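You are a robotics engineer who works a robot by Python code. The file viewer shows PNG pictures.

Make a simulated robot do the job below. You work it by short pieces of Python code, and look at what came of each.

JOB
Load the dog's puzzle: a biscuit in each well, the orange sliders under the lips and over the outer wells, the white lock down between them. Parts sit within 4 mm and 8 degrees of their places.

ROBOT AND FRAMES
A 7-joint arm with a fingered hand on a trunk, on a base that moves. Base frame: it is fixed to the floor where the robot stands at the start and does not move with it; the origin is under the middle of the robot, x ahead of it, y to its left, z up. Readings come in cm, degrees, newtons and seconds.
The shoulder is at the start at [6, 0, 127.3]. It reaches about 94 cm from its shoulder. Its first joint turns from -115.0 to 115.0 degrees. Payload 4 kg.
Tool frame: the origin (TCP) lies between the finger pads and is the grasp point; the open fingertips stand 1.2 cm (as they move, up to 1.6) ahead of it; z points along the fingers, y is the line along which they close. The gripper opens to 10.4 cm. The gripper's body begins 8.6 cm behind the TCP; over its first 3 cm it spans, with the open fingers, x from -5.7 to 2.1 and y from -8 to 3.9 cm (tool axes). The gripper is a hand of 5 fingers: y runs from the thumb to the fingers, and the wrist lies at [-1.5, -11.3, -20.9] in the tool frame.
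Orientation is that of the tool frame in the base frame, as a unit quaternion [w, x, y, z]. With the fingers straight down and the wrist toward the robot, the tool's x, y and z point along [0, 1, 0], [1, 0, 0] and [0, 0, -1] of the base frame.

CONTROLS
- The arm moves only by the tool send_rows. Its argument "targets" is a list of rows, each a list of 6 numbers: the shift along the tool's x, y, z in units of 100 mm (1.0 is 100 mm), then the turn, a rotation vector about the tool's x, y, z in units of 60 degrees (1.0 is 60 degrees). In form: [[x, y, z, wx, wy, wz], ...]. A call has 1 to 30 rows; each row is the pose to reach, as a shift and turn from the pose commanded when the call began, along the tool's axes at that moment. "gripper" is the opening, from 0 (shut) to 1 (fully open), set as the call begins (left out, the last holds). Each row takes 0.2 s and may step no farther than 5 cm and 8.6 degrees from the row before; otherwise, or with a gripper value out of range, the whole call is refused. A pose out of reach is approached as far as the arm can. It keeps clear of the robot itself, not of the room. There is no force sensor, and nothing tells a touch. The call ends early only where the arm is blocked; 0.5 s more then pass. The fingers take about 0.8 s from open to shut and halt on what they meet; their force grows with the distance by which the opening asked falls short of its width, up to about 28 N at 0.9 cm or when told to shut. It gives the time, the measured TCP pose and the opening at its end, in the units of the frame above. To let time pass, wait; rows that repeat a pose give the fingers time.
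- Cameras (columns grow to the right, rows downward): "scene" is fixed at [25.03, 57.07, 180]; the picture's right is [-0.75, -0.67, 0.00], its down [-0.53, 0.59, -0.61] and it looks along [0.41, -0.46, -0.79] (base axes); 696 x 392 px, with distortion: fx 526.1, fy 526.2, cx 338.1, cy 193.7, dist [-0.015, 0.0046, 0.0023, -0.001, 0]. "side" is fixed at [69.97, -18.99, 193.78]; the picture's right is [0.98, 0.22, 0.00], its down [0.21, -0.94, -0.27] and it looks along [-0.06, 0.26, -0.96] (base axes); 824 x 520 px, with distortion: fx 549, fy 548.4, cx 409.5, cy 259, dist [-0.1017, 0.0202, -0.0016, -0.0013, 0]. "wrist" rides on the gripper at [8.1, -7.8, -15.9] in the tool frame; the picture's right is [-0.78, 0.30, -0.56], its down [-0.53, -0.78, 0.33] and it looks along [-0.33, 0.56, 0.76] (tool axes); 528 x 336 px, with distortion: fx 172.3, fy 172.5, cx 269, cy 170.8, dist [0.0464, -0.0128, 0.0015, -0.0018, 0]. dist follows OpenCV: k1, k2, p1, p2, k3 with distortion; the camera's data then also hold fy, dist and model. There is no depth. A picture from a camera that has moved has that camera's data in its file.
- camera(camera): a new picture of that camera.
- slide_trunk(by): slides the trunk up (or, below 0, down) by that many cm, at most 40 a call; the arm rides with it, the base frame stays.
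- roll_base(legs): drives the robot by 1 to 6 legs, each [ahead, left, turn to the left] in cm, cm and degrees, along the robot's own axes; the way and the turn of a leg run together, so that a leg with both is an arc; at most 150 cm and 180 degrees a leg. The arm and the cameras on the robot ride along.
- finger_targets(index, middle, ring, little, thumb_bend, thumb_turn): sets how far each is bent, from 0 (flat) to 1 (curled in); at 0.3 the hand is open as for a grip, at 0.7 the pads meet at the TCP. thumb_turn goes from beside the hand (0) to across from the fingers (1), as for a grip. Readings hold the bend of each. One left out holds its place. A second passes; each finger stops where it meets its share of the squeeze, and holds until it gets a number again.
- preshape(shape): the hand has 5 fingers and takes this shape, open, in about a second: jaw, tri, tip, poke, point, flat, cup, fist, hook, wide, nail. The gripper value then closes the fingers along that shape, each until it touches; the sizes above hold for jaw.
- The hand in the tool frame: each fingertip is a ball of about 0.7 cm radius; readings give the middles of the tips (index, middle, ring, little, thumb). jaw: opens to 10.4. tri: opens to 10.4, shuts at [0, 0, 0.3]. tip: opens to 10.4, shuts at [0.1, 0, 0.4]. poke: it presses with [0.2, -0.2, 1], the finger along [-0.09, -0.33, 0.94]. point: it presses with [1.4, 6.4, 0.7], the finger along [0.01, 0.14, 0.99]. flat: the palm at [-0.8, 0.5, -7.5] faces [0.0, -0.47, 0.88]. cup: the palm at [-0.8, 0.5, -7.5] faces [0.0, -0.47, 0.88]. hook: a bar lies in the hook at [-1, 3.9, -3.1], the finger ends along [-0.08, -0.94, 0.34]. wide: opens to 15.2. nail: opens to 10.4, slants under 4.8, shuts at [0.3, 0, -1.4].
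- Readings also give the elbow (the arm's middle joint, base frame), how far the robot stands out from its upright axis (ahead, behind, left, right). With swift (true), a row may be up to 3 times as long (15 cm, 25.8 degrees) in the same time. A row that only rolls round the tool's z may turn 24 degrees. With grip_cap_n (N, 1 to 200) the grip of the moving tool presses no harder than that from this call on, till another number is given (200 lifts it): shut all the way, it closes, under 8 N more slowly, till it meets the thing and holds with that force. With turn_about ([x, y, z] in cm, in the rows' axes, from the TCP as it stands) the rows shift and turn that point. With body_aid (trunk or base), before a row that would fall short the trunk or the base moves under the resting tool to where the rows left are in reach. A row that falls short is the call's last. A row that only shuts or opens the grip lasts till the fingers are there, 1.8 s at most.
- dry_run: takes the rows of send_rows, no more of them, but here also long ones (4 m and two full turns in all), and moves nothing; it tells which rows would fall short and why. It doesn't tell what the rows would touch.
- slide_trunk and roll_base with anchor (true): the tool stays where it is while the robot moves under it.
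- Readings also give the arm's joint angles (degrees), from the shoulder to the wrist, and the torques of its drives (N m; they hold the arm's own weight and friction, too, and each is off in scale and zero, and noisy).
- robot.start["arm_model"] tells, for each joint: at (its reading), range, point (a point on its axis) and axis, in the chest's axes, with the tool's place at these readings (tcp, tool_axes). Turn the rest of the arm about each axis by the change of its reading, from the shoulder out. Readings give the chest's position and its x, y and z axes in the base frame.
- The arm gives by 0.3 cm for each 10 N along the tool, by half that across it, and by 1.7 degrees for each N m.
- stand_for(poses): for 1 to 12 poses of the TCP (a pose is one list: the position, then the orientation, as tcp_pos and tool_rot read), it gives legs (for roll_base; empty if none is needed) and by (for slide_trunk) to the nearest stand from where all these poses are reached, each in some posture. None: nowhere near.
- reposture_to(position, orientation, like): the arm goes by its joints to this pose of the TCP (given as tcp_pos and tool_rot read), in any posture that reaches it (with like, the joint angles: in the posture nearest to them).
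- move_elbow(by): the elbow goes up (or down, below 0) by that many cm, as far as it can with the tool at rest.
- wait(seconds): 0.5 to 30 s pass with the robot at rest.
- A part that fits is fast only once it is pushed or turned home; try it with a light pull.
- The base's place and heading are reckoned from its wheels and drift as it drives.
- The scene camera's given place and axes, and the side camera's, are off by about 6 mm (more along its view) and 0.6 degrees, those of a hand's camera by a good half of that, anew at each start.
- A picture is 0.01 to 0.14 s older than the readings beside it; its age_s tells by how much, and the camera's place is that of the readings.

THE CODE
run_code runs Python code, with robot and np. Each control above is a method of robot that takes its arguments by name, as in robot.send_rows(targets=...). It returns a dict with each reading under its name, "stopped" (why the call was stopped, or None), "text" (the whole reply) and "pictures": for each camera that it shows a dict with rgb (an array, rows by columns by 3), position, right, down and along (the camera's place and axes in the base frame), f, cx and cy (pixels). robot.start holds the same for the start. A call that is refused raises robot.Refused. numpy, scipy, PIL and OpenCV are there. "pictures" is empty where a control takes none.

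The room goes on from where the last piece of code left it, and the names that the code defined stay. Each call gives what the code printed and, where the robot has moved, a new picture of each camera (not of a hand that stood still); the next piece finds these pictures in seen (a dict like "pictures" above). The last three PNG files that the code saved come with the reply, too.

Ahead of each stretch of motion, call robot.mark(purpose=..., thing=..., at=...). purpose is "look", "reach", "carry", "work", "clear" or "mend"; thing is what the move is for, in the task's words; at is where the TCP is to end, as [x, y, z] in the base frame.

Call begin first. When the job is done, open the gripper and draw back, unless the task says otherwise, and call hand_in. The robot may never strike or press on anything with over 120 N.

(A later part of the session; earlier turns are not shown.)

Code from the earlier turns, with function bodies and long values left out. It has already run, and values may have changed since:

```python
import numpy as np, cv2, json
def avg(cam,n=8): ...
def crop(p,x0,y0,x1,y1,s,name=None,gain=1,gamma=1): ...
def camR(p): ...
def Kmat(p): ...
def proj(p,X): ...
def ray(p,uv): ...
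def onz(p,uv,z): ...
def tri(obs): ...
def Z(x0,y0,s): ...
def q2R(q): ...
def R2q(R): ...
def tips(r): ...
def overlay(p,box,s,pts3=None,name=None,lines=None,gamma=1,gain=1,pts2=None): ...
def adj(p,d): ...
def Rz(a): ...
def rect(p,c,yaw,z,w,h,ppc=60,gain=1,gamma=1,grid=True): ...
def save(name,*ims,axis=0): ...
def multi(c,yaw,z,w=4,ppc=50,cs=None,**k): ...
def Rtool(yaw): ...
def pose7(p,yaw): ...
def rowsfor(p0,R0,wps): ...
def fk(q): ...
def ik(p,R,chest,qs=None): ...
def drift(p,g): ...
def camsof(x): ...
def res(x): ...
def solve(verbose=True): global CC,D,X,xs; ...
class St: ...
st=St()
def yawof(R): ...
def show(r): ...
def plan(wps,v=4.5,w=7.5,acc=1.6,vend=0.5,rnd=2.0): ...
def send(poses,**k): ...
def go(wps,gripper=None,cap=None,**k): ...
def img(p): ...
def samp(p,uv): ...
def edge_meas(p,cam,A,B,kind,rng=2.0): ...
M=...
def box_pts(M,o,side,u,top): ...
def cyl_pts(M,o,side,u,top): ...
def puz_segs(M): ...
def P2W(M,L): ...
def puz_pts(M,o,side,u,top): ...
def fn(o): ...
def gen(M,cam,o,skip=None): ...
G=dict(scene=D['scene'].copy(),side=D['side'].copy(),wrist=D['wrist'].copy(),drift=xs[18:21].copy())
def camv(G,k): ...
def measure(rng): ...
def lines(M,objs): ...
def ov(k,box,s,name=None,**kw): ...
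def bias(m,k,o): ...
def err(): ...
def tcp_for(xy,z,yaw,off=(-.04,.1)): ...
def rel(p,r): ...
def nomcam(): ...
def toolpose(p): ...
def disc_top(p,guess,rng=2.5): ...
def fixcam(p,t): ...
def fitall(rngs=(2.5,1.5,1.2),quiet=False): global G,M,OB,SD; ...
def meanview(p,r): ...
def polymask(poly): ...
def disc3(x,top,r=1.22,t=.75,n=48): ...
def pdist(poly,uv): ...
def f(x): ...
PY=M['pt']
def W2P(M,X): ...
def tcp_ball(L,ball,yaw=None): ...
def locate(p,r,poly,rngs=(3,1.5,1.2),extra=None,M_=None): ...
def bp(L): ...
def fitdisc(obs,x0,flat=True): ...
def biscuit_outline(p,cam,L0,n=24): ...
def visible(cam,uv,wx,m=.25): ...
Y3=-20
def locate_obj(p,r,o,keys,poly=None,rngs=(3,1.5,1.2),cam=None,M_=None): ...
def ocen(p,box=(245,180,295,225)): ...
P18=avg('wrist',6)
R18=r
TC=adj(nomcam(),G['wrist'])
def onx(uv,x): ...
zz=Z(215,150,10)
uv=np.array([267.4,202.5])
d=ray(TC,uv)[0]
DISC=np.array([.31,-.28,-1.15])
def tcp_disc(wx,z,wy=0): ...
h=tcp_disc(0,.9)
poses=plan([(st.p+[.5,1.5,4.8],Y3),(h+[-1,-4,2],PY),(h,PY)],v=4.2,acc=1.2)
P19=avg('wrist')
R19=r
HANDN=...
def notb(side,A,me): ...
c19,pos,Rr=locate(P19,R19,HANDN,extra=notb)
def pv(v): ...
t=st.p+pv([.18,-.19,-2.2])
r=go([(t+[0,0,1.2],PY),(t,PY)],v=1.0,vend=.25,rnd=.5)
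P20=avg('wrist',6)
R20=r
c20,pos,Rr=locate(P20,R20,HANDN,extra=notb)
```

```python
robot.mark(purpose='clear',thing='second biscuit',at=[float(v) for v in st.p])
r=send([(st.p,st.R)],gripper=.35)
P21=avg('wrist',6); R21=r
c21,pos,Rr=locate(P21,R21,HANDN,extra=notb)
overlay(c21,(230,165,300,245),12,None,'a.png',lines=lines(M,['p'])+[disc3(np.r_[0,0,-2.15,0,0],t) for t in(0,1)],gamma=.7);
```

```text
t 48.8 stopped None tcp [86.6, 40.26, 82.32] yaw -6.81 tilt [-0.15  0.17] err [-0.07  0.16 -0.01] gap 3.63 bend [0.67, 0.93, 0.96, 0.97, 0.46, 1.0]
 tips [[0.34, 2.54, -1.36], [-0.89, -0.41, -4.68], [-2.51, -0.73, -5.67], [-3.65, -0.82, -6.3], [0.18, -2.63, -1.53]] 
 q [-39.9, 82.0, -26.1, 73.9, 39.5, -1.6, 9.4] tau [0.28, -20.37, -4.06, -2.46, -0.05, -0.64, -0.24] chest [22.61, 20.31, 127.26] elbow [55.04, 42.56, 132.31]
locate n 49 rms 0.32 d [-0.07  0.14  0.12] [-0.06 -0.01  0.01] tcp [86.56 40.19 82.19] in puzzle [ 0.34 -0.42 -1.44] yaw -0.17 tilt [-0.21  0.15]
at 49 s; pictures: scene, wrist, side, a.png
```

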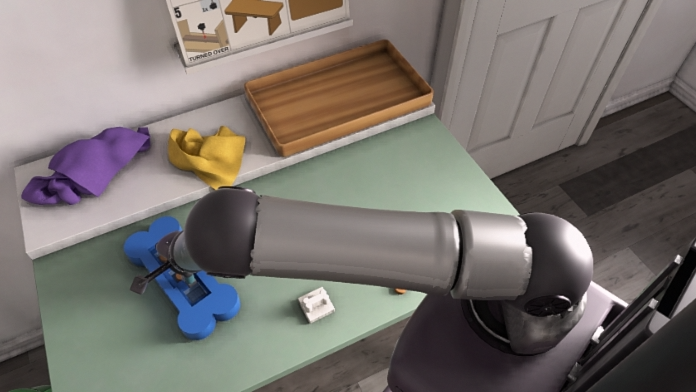

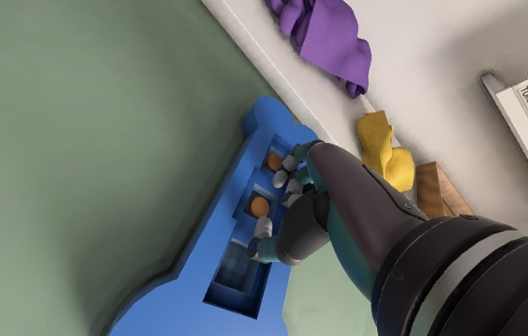

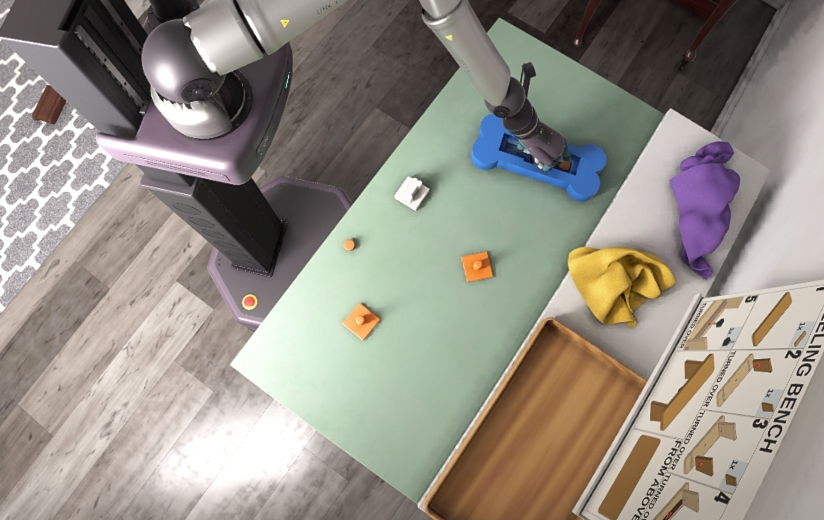

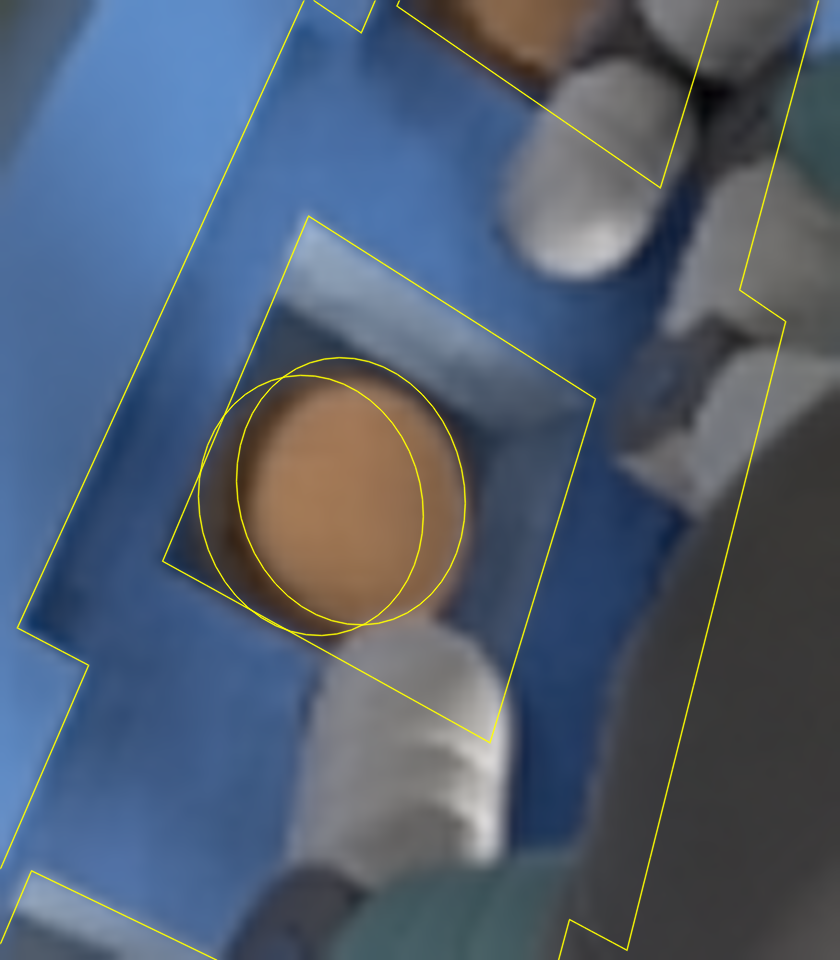

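```python
B1=np.array([M['b1x'],M['b1y']]); Y1=PY
g1=np.array([*B1,79.3])-Rtool(Y1)@[.27,-.08,0]
robot.mark(purpose='reach',thing='third biscuit',at=[float(v) for v in g1])
poses=plan([(st.p+[0,0,3.6],PY),(st.p+[-4,-3,5.5],PY),(g1+[3,2.5,7.5],Y1),(g1+[0.15,-.1,3],Y1)],v=4.6)
d=robot.dry_run(targets=rowsfor(st.p,st.R,poses+[(g1,Rtool(Y1))])); print(len(poses),d['text'])
if d['text'].startswith('every row'):
    r=send(poses)
    P22=avg('wrist'); R22=r
    m,cam,pos,Rr=locate_obj(P22,R22,'b1',['b1x','b1y'])
    overlay(cam,(215,150,315,260),10,tips(r),'a.png',gamma=.8,lines=lines(m,['b1']))
```

```text
15 would fall short: row 12, 13, 14, 15, 16 (row 12: the arm would meet the robot's body; short by 2.1 cm and 0.0 degrees; another posture of the arm reaches the last pose; with body_aid the robot looks for a place from which the rows are in reach)
fingertips at the last pose, as now bent (base frame): [[52.5, 11.5, 80.8], [49.5, 10.7, 84.1], [49.0, 9.2, 85.1], [48.8, 8.1, 85.7], [47.5, 12.1, 80.9]]
at 49 s; pictures: scene, wrist, side
```

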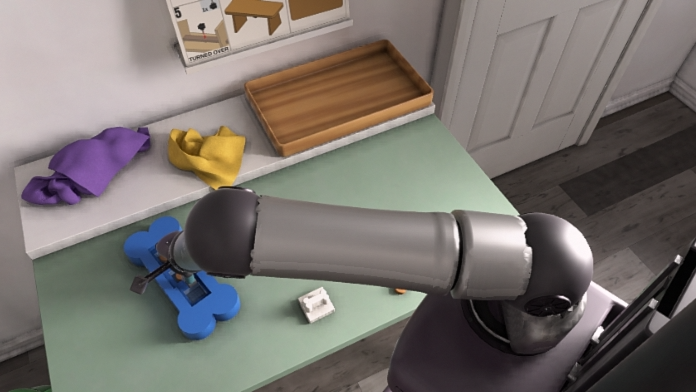

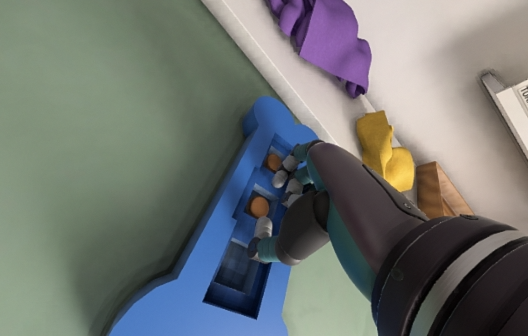

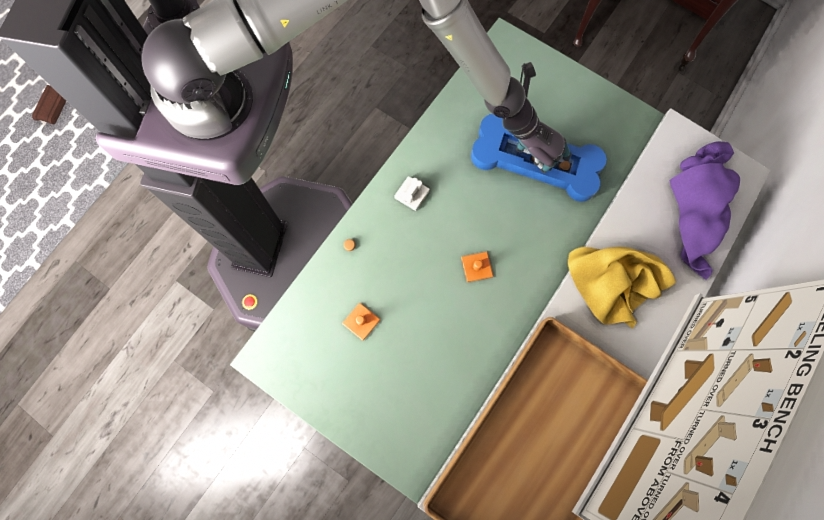

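```python
def path_b1(Y1):
    g1=np.array([*B1,79.3])-Rtool(Y1)@[.27,-.08,0]
    return g1,plan([(st.p+[0,0,3.6],PY),(st.p+[-4,-3,5.5],PY),(g1+[4,2.5,7.0],Y1),(g1+[0.15,-.1,3],Y1)],v=4.6)
for Y in(15,30,45,60,75,90,-45,-70):
    g1,poses=path_b1(Y)
    d=robot.dry_run(targets=rowsfor(st.p,st.R,poses+[(g1+[0,0,-.3],Rtool(Y))])); print(Y,len(poses),d['text'].split('\n')[0])
```

```text
15 15 every row is in reach
30 15 every row is in reach
45 15 every row is in reach
60 16 every row is in reach
75 18 every row is in reach
90 20 every row is in reach
-45 15 every row is in reach
-70 15 every row is in reach
at 49 s; pictures: scene, wrist, side
```

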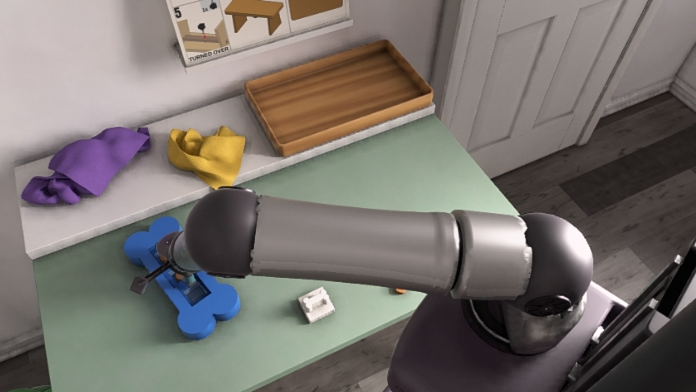

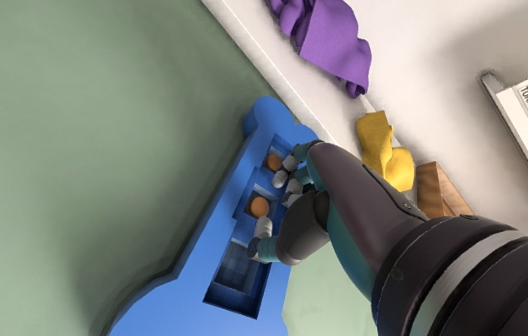

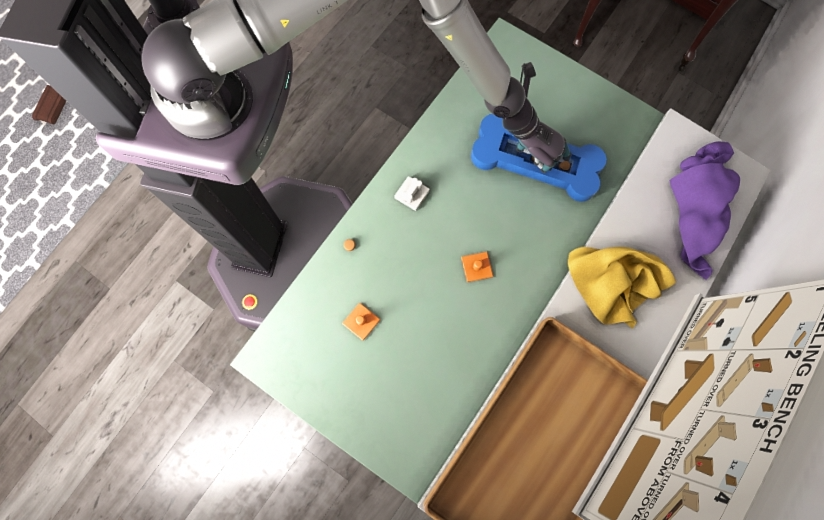

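```python
Y1=35; g1,poses=path_b1(Y1)
robot.mark(purpose='reach',thing='third biscuit',at=[float(v) for v in g1])
r=send(poses)
P22=avg('wrist'); R22=r; Ps=avg('scene'); Pd=avg('side')
m,cam,pos,Rr=locate_obj(P22,R22,'b1',['b1x','b1y']); print(B1)
overlay(cam,(215,150,315,260),10,tips(r),'a.png',gamma=.8,lines=lines(m,['b1']))
cs=fixcam(Ps,'scene'); cd=fixcam(Pd,'side')
save('b.png',*[rect(c,P2W(M,[0,0,0]),PY,M['zt']+M['hp']-1.75,10,3.5,60,gamma=.7) for c in(cs,cd)])
```

```text
t 53.0 stopped None tcp [50.3, 11.41, 82.39] yaw 35.08 tilt [-0.15  0.21] err [-0.18 -0.01  0.09] gap 3.62 bend [0.67, 0.93, 0.95, 0.96, 0.47, 1.0]
 tips [[0.34, 2.54, -1.36], [-0.89, -0.41, -4.68], [-2.57, -0.71, -5.59], [-3.69, -0.73, -6.19], [0.18, -2.63, -1.53]] 
 q [22.3, 81.2, -20.7, 125.3, -56.4, -67.7, -14.0] tau [0.41, -13.61, -1.19, 3.73, -0.25, -0.53, -0.21] chest [22.61, 20.17, 127.4] elbow [60.63, 7.17, 132.96]
b1 {'b1x': np.float64(50.18), 'b1y': np.float64(11.63)} n 16 rms 0.26 tcp [50.31 11.47 82.42] cmd [50.48 11.42 82.3 ]
[50.11 11.69]
at 53 s; pictures: scene, wrist, side, a.png, b.png
```

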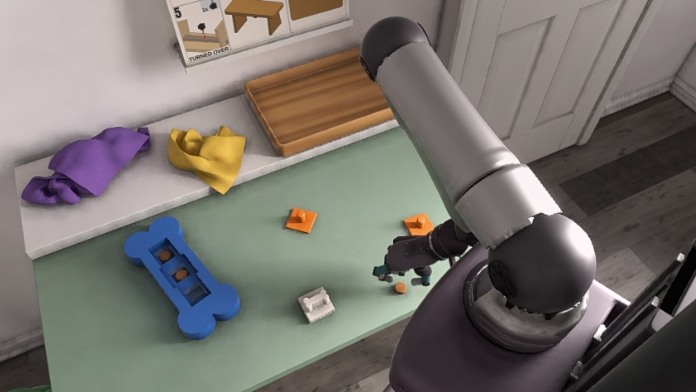

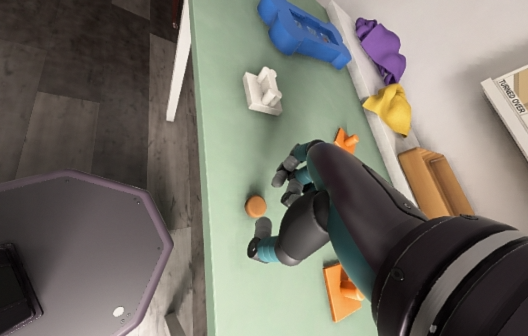

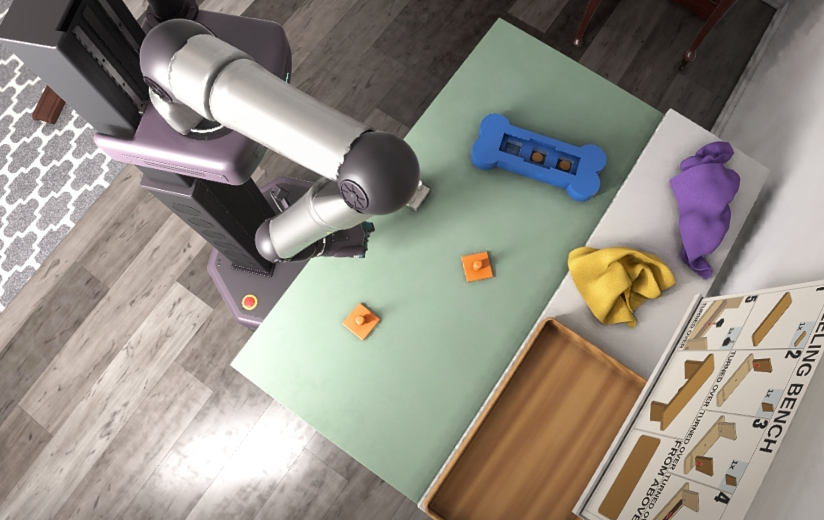

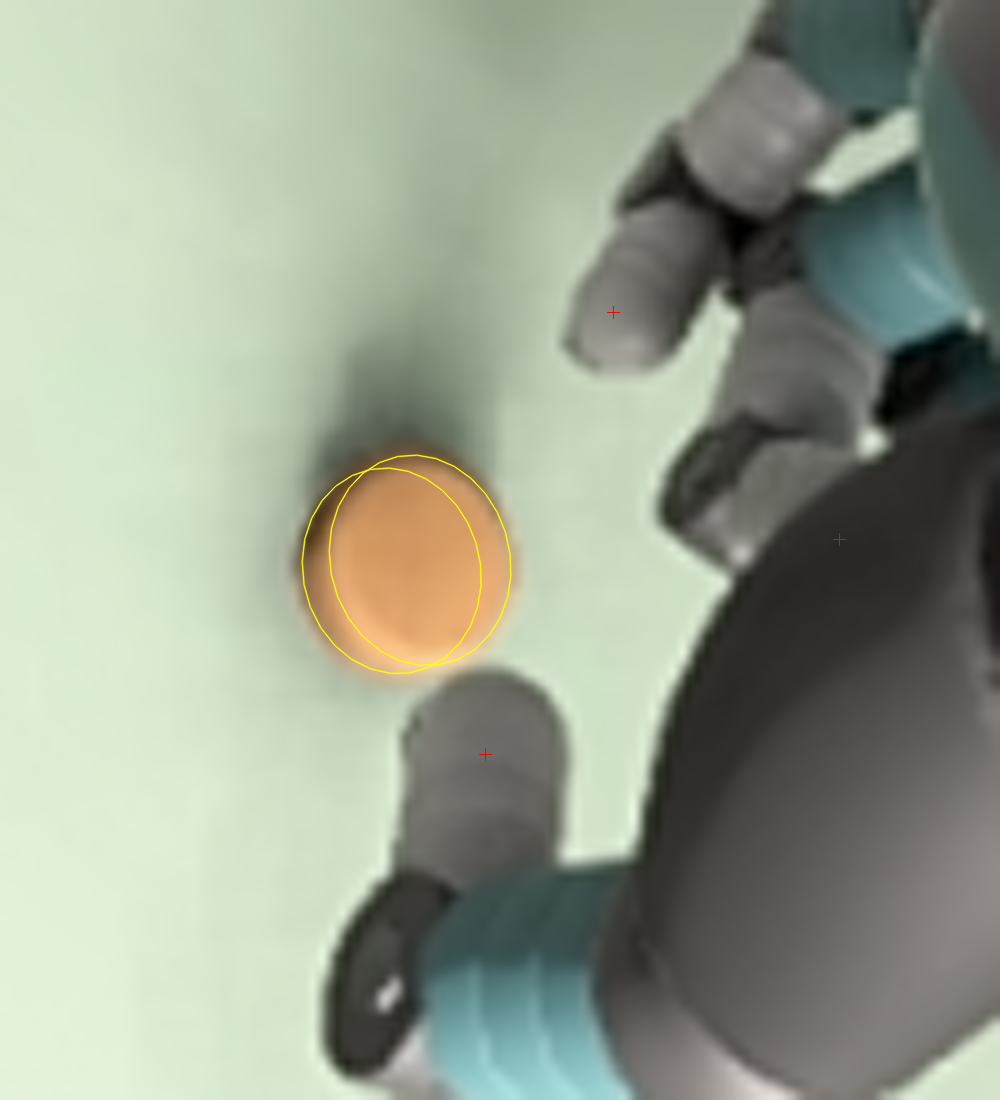

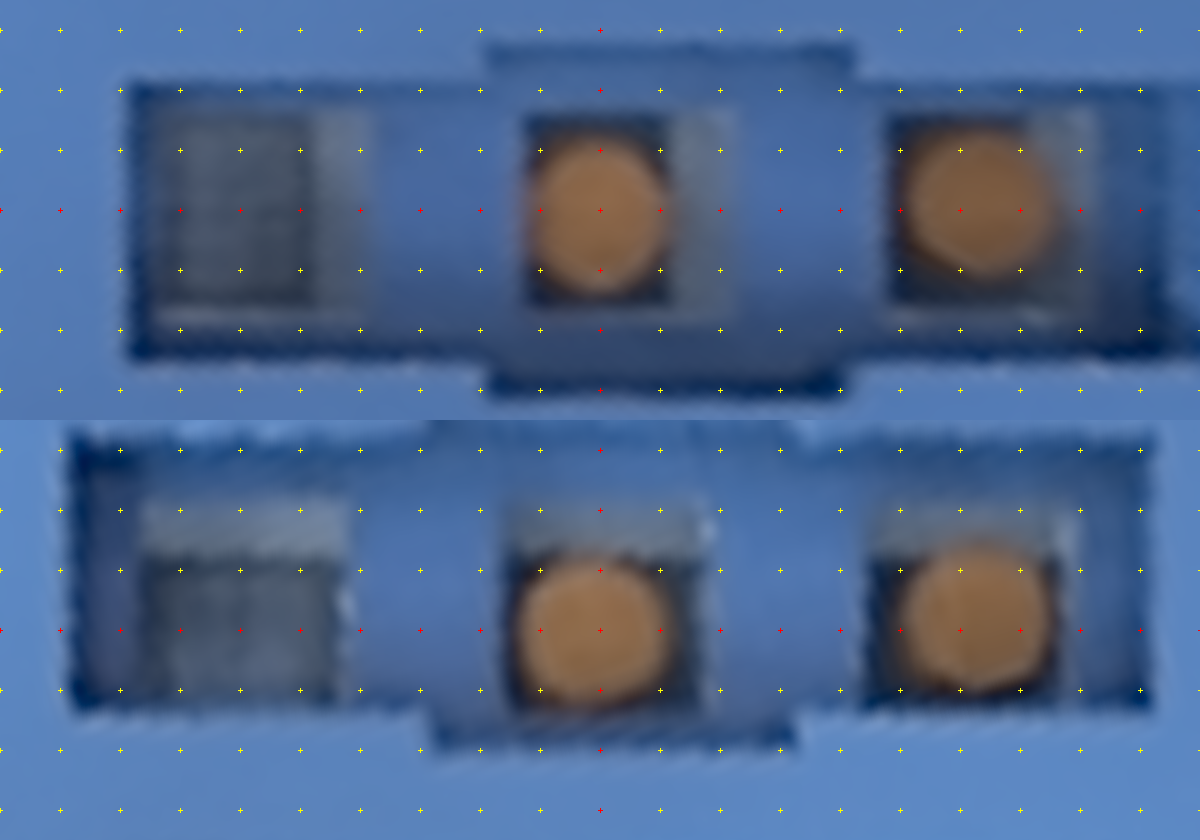

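```python
want=np.array([m['b1x'],m['b1y'],79.15])-Rtool(Y1)@[.33,-.13,0]
t=st.p+(want-pos); print(t)
r=go([(t+[0,0,1.5],Y1),(t,Y1)],v=1.4,vend=.22,rnd=.6)
P23=avg('wrist',6); R23=r
m,cam,pos,Rr=locate_obj(P23,R23,'b1',['b1x','b1y'],M_=m)
print('disc in tool',Rr.T@(np.array([m['b1x'],m['b1y'],80.55])-pos))
overlay(cam,(235,150,315,250),10,tips(r),'a.png',gamma=.8,lines=lines(m,['b1']));
```

```text
[50.65 11.38 79.03]
t 54.4 stopped None tcp [50.8, 11.4, 79.21] yaw 34.82 tilt [-0.3   0.16] err [0.15 0.02 0.18] gap 3.7 bend [0.68, 0.93, 0.95, 0.96, 0.47, 1.0]
 tips [[0.17, 2.55, -1.51], [-0.89, -0.41, -4.68], [-2.57, -0.71, -5.59], [-3.69, -0.73, -6.19], [0.18, -2.63, -1.53]] 
 q [23.0, 86.2, -18.9, 120.4, -54.5, -67.0, -14.5] tau [0.73, -12.6, -1.83, 3.6, -0.31, -0.01, -0.25] chest [22.57, 20.17, 127.42] elbow [60.72, 6.54, 129.76]
b1 {'b1x': np.float64(50.3), 'b1y': np.float64(11.65)} n 15 rms 0.29 tcp [50.8  11.42 79.22] cmd [50.65 11.38 79.03]
disc in tool [ 0.48 -0.28 -1.33]
at 54 s; pictures: scene, wrist, side, a.png
```

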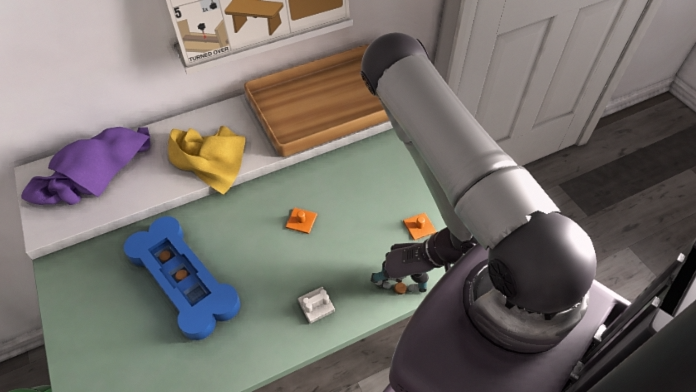

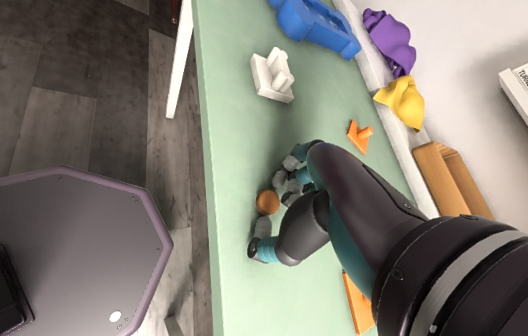

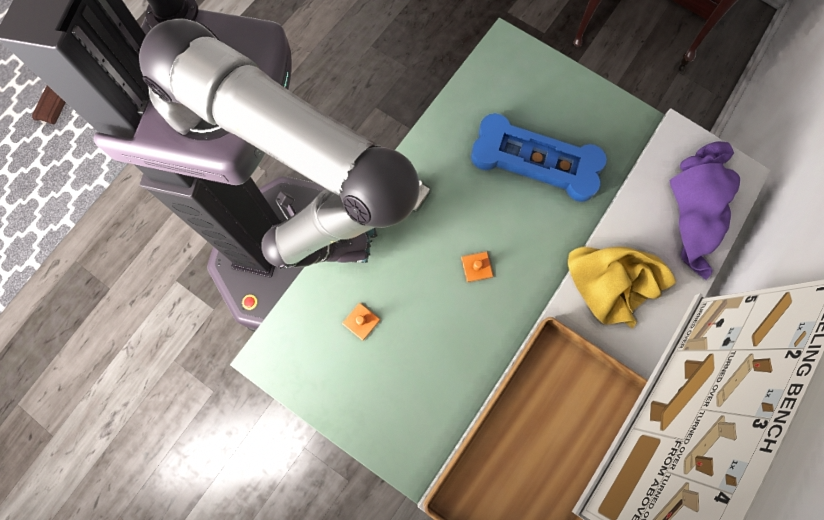

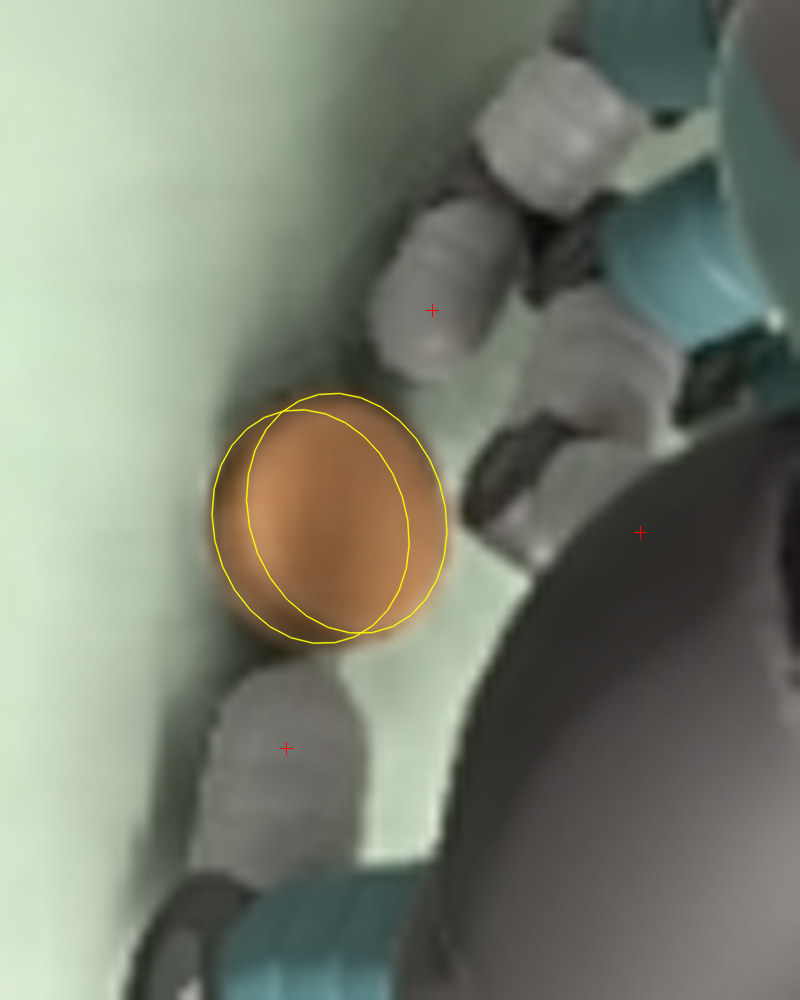

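```python
r=send([(st.p,st.R)],gripper=0.0,grip_cap_n=5)
robot.mark(purpose='carry',thing='third biscuit to the near well',at=[float(v) for v in tcp_disc(-5.99,-.6)])
p=st.p.copy()
r=send([(p+[0,0,h],st.R) for h in(.6,1.4,2.2)])
P24=avg('wrist',6); R24=r; print(ocen(P24))
save('a.png',*[overlay(TC|{'f32':q['f32']},(240,165,300,240),10,np.array(rr['fingertips']),gamma=.7) for q,rr in((P18,R18),(P24,R24))],axis=1)
crop(avg('scene'),372,255,427,305,16,'b.png',gamma=.7);
```

```text
t 55.3 stopped None tcp [50.56, 11.5, 79.36] yaw 34.97 tilt [-0.2   0.36] err [-0.09  0.12  0.33] gap 2.59 bend [0.72, 0.93, 0.95, 0.96, 0.5, 1.0]
 tips [[0.31, 1.72, -1.34], [-0.89, -0.41, -4.68], [-2.57, -0.71, -5.59], [-3.69, -0.73, -6.19], [0.2, -2.18, -1.5]] 
 q [23.0, 86.2, -18.9, 120.5, -54.5, -67.2, -14.6] tau [0.69, -12.62, -2.56, 3.91, 0.13, 0.5, -0.26] chest [22.61, 20.19, 127.41] elbow [60.56, 6.5, 129.81]
t 56.5 stopped None tcp [50.7, 11.64, 81.32] yaw 35.08 tilt [-0.2   0.11] err [0.05 0.26 0.09] gap 2.01 bend [0.73, 0.97, 0.99, 1.0, 0.5, 1.0]
 tips [[0.32, 1.51, -1.4], [-0.87, -0.33, -5.37], [-2.49, -0.63, -6.16], [-3.59, -0.76, -6.64], [0.33, -2.15, -1.54]] 
 q [22.5, 82.9, -19.7, 123.6, -55.5, -67.1, -14.2] tau [0.48, -13.8, -2.08, 4.1, -0.37, -0.56, -0.15] chest [22.61, 20.17, 127.4] elbow [60.52, 6.77, 131.75]
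[266.18 201.38 453.34]
at 57 s; pictures: scene, wrist, side, a.png, b.png
```

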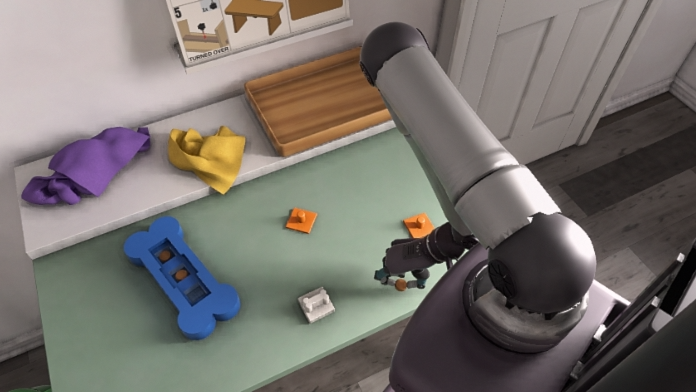

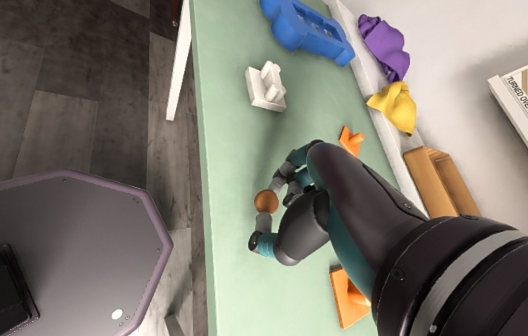

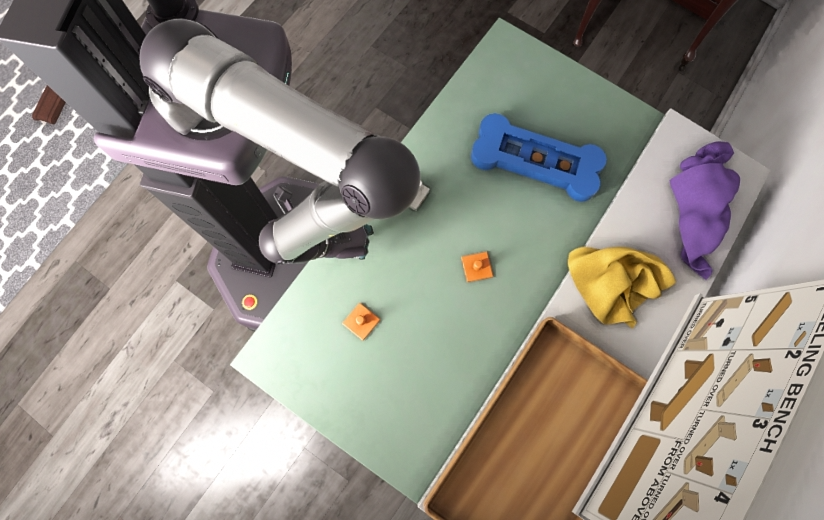

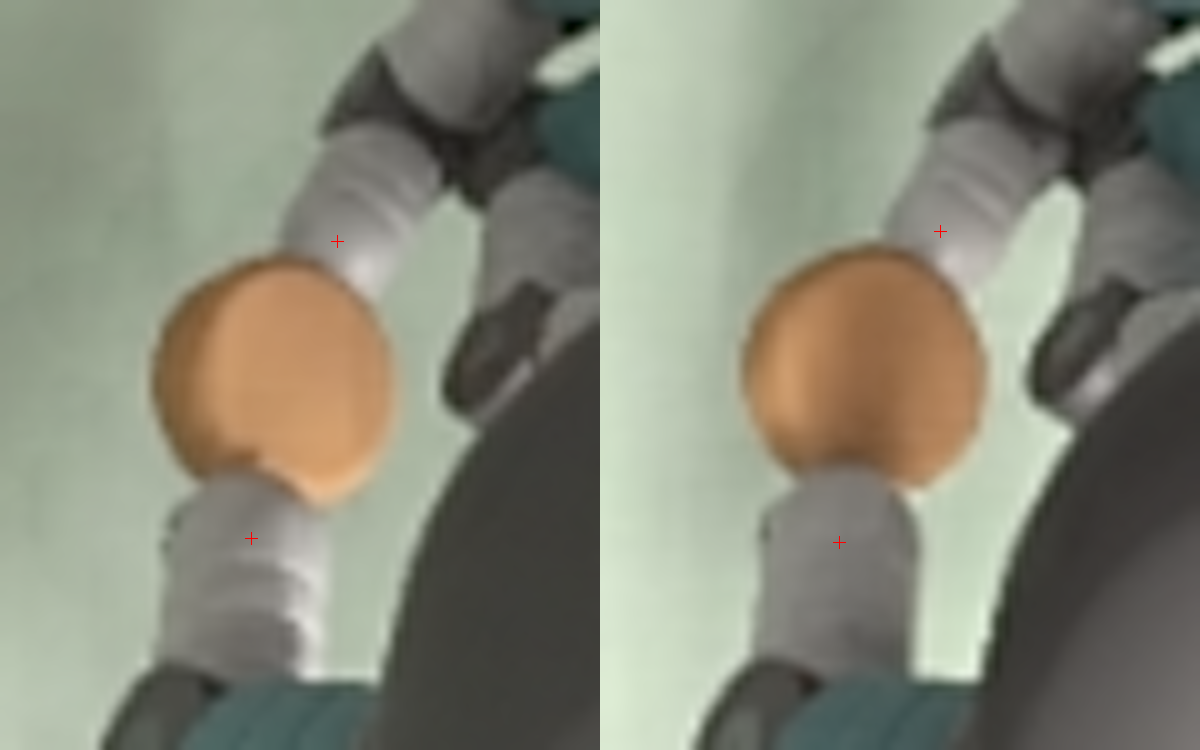

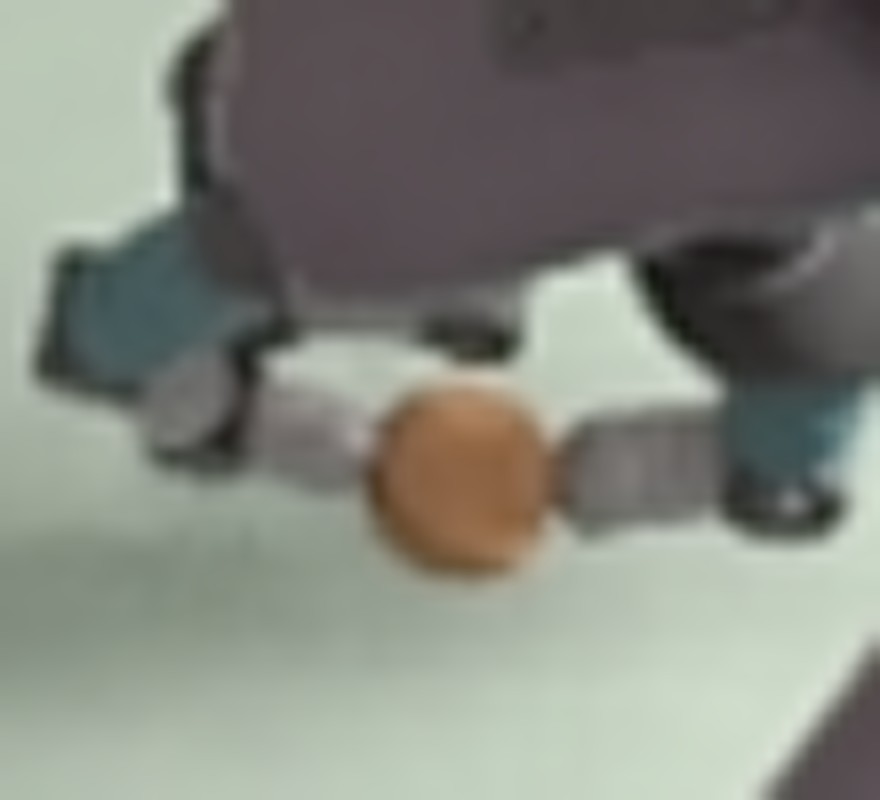

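```python
def disc_tool(p):
    d=ray(TC,ocen(p)[:2])[0]; return TC['position']+d*(-1.15-TC['position'][2])/d[2]
DISC=disc_tool(P24); print(DISC)
h=tcp_disc(-5.99,1.0)+[.1,-.15,.1]
poses=plan([(st.p+[3,2,4.6],Y1),(h+[-4,-3,2],PY),(h,PY)],v=4.0,acc=1.2)
d=robot.dry_run(targets=rowsfor(st.p,st.R,poses)); print(len(poses),d['text'])
if d['text'].startswith('every row'):
    r=send(poses)
    P25=avg('wrist'); R25=r; print(ocen(P25),disc_tool(P25))
    def notb2(side,A,me): return ~((side>=12)&(side<20))
    c25,pos,Rr=locate(P25,R25,HANDN)
    print('disc in puzzle',W2P(M,pos+Rr@DISC))
    overlay(c25,(210,100,330,270),7,None,'a.png',lines=lines(M,['p']),pts2=c25['_me'],gamma=.7);
```

```text
[ 0.48 -0.23 -1.15]
15 every row is in reach
fingertips at the last pose, as now bent (base frame): [[82.0, 41.0, 86.2], [80.0, 40.0, 90.2], [79.6, 38.4, 90.9], [79.4, 37.3, 91.5], [78.4, 41.4, 86.3]]
t 60.1 stopped None tcp [80.5, 40.91, 84.84] yaw -6.49 tilt [0. 0.] err [-0.1   0.23  0.11] gap 1.98 bend [0.73, 0.98, 0.99, 1.0, 0.5, 1.0]
 tips [[0.32, 1.51, -1.4], [-0.82, -0.32, -5.49], [-2.52, -0.65, -6.22], [-3.71, -0.72, -6.8], [0.27, -2.0, -1.53]] 
 q [-37.4, 72.3, -13.9, 88.7, 51.5, -14.0, -10.4] tau [0.28, -18.86, -2.18, -1.71, -0.19, -0.72, -0.15] chest [22.55, 20.34, 127.37] elbow [55.14, 40.54, 137.87]
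[267.02 201.62 462.45] [ 0.38 -0.2  -1.15]
locate n 57 rms 0.18 d [-0.02  0.17  0.13] [-0.06 -0.02 -0.03] tcp [80.33 40.82 84.69] in puzzle [-5.92 -0.52  1.06] yaw 0.20 tilt [-0.06  0.01]
disc in puzzle [-6.15 -0.03  2.21]
at 60 s; pictures: scene, wrist, side, a.png
```

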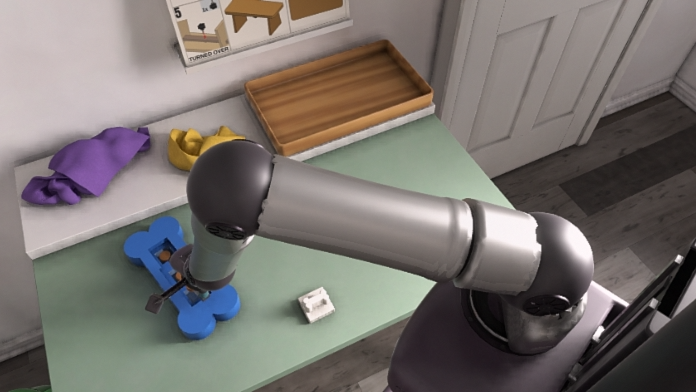

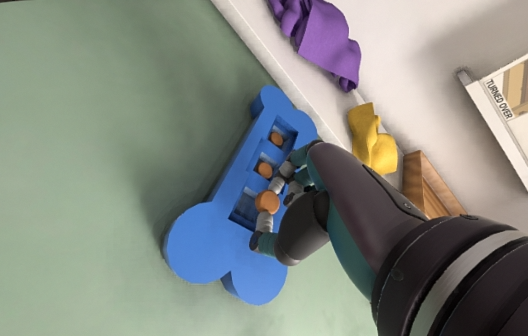

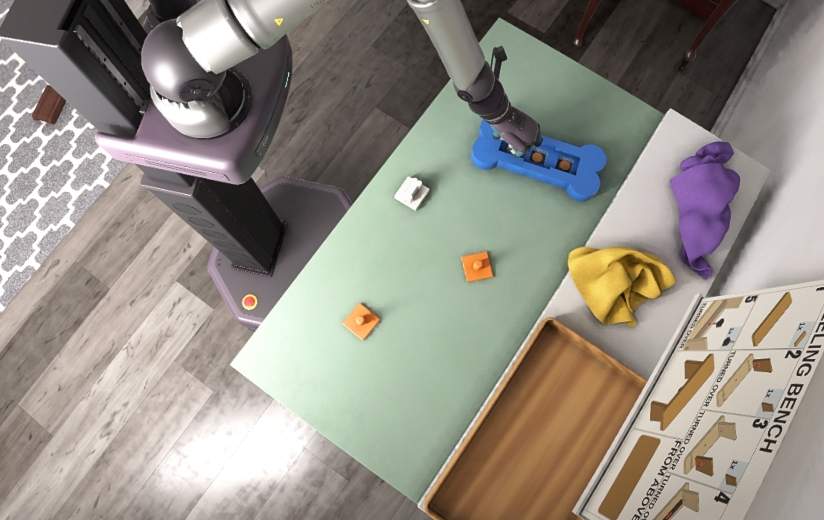

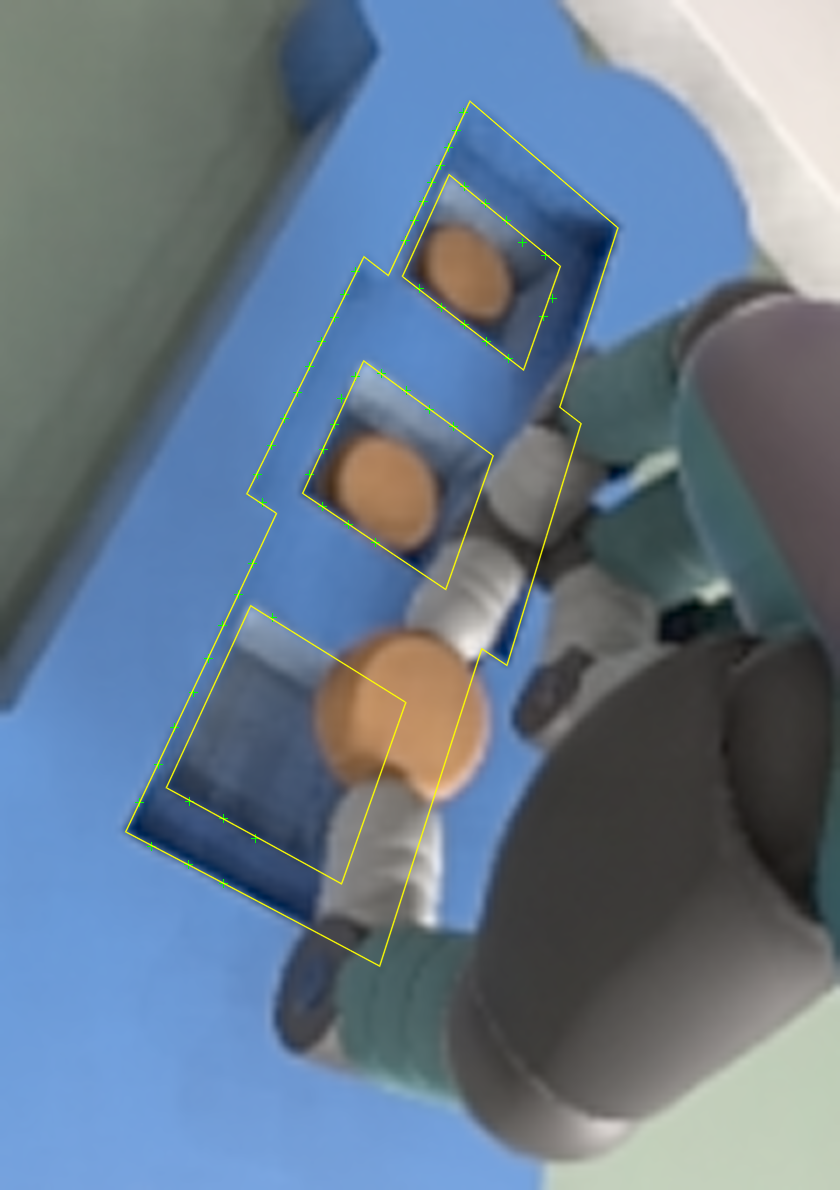

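```python
DISC=np.array([.42,-.21,-1.15])
t=st.p+pv([.17,.05,-1.75])
r=go([(t+[0,0,1.0],PY),(t,PY)],v=1.0,vend=.25,rnd=.5)
P26=avg('wrist',6); R26=r; print(ocen(P26))
c26,pos,Rr=locate(P26,R26,HANDN)
print('disc in puzzle',W2P(M,pos+Rr@DISC))
overlay(c26,(220,140,320,270),8,None,'a.png',lines=lines(M,['p']),gamma=.7);
```

```text
t 61.9 stopped None tcp [80.44, 40.8, 83.07] yaw -6.49 tilt [0. 0.] err [-0.33  0.09  0.09] gap 1.98 bend [0.73, 0.98, 0.99, 1.0, 0.5, 1.0]
 tips [[0.32, 1.51, -1.4], [-0.82, -0.32, -5.49], [-2.52, -0.65, -6.22], [-3.71, -0.72, -6.8], [0.27, -2.0, -1.53]] 
 q [-36.6, 74.9, -13.1, 86.6, 50.8, -14.9, -9.9] tau [1.17, -19.69, -2.0, -1.31, -0.2, -0.74, -0.15] chest [22.56, 20.34, 127.37] elbow [55.84, 40.25, 136.41]
[268.08 201.96 506.84]
locate n 45 rms 0.13 d [-0.09 -0.01  0.09] [-0.01 -0.05 -0.03] tcp [80.51 40.84 83.  ] in puzzle [-5.75 -0.47 -0.63] yaw 0.23 tilt [-0.02  0.05]
disc in puzzle [-5.96 -0.05  0.52]
at 62 s; pictures: scene, wrist, side, a.png
```

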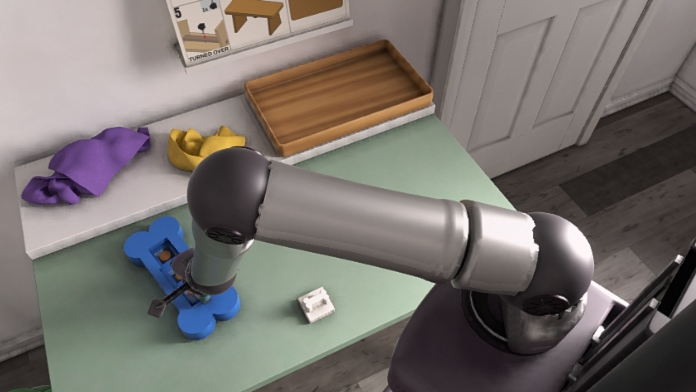

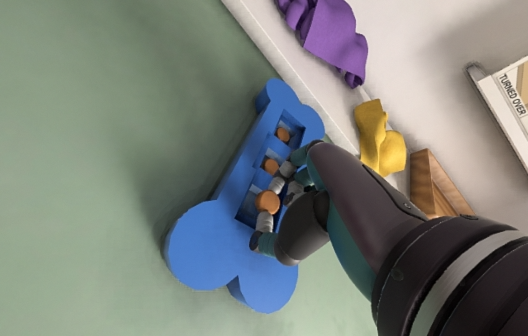

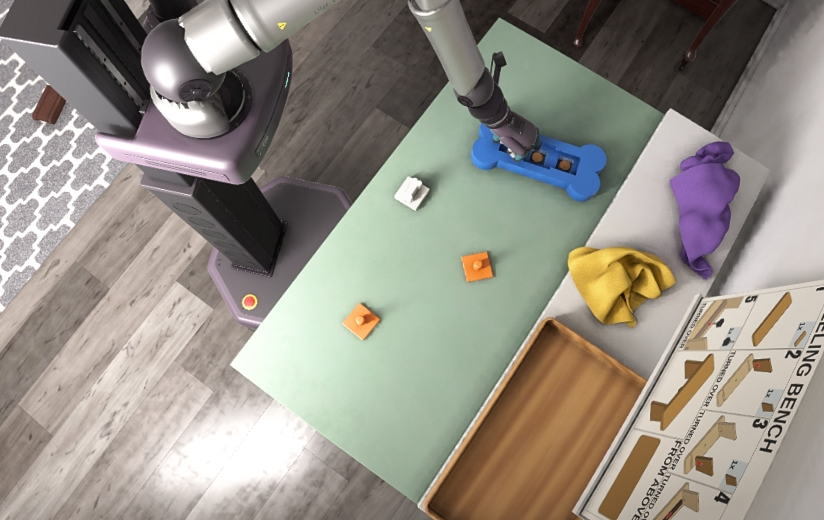

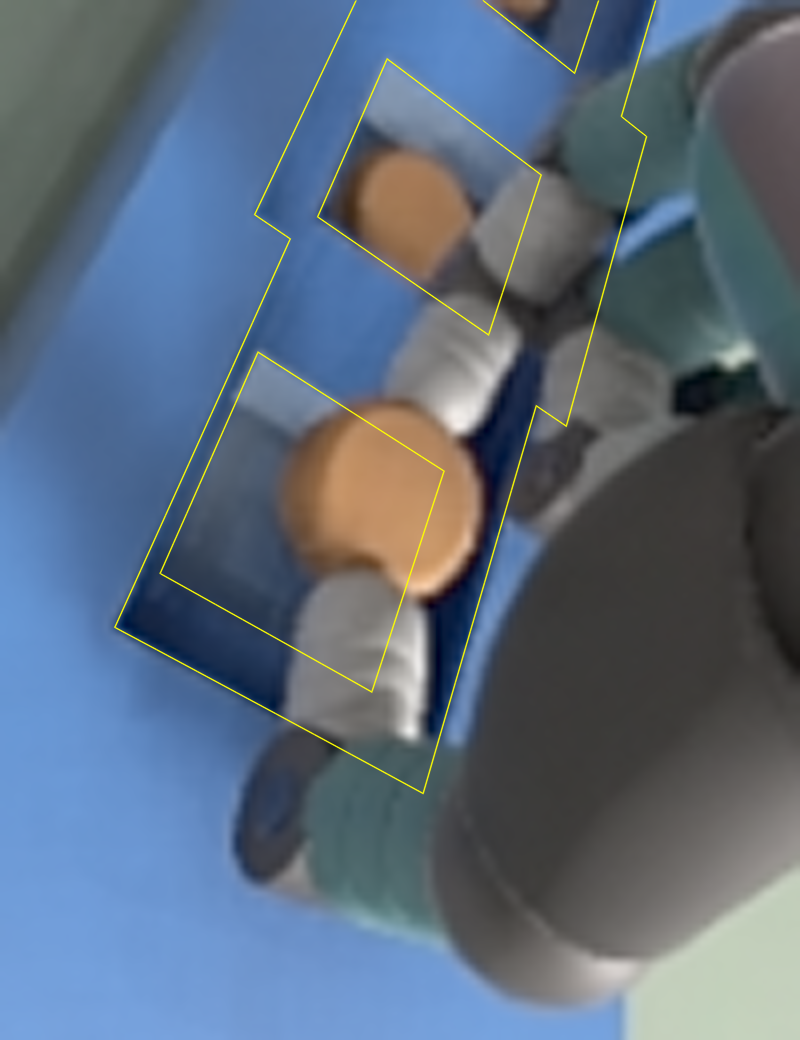

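```python
robot.mark(purpose='clear',thing='third biscuit',at=[float(v) for v in st.p])
r=send([(st.p,st.R)],gripper=.35)
P27=avg('wrist'); R27=r
c27,pos,Rr=locate(P27,R27,HANDN)
DL=lambda: [disc3(np.r_[x,0,-2.15,0,0],t) for t in(0,1) for x in(-5.99,0,5.99)]
overlay(c27,(225,110,315,240),9,None,'a.png',lines=lines(M,['p'])+DL(),gamma=.7);
```

```text
t 63.4 stopped None tcp [80.45, 40.78, 83.08] yaw -6.49 tilt [0. 0.] err [-0.32  0.07  0.1 ] gap 3.69 bend [0.67, 0.93, 0.95, 0.97, 0.46, 1.0]
 tips [[0.19, 2.49, -1.46], [-0.91, -0.41, -4.74], [-2.54, -0.65, -5.52], [-3.67, -0.73, -6.32], [0.21, -2.61, -1.46]] 
 q [-36.6, 74.9, -13.1, 86.6, 50.8, -14.9, -9.9] tau [0.54, -19.24, -2.87, -1.76, -0.1, -0.61, -0.17] chest [22.56, 20.34, 127.37] elbow [55.84, 40.25, 136.41]
locate n 46 rms 0.18 d [-0.06  0.    0.1 ] [-0.01 -0.05 -0.04] tcp [80.51 40.79 83.02] in puzzle [-5.74 -0.52 -0.61] yaw 0.23 tilt [-0.03  0.05]
at 63 s; pictures: scene, wrist, side, a.png
```

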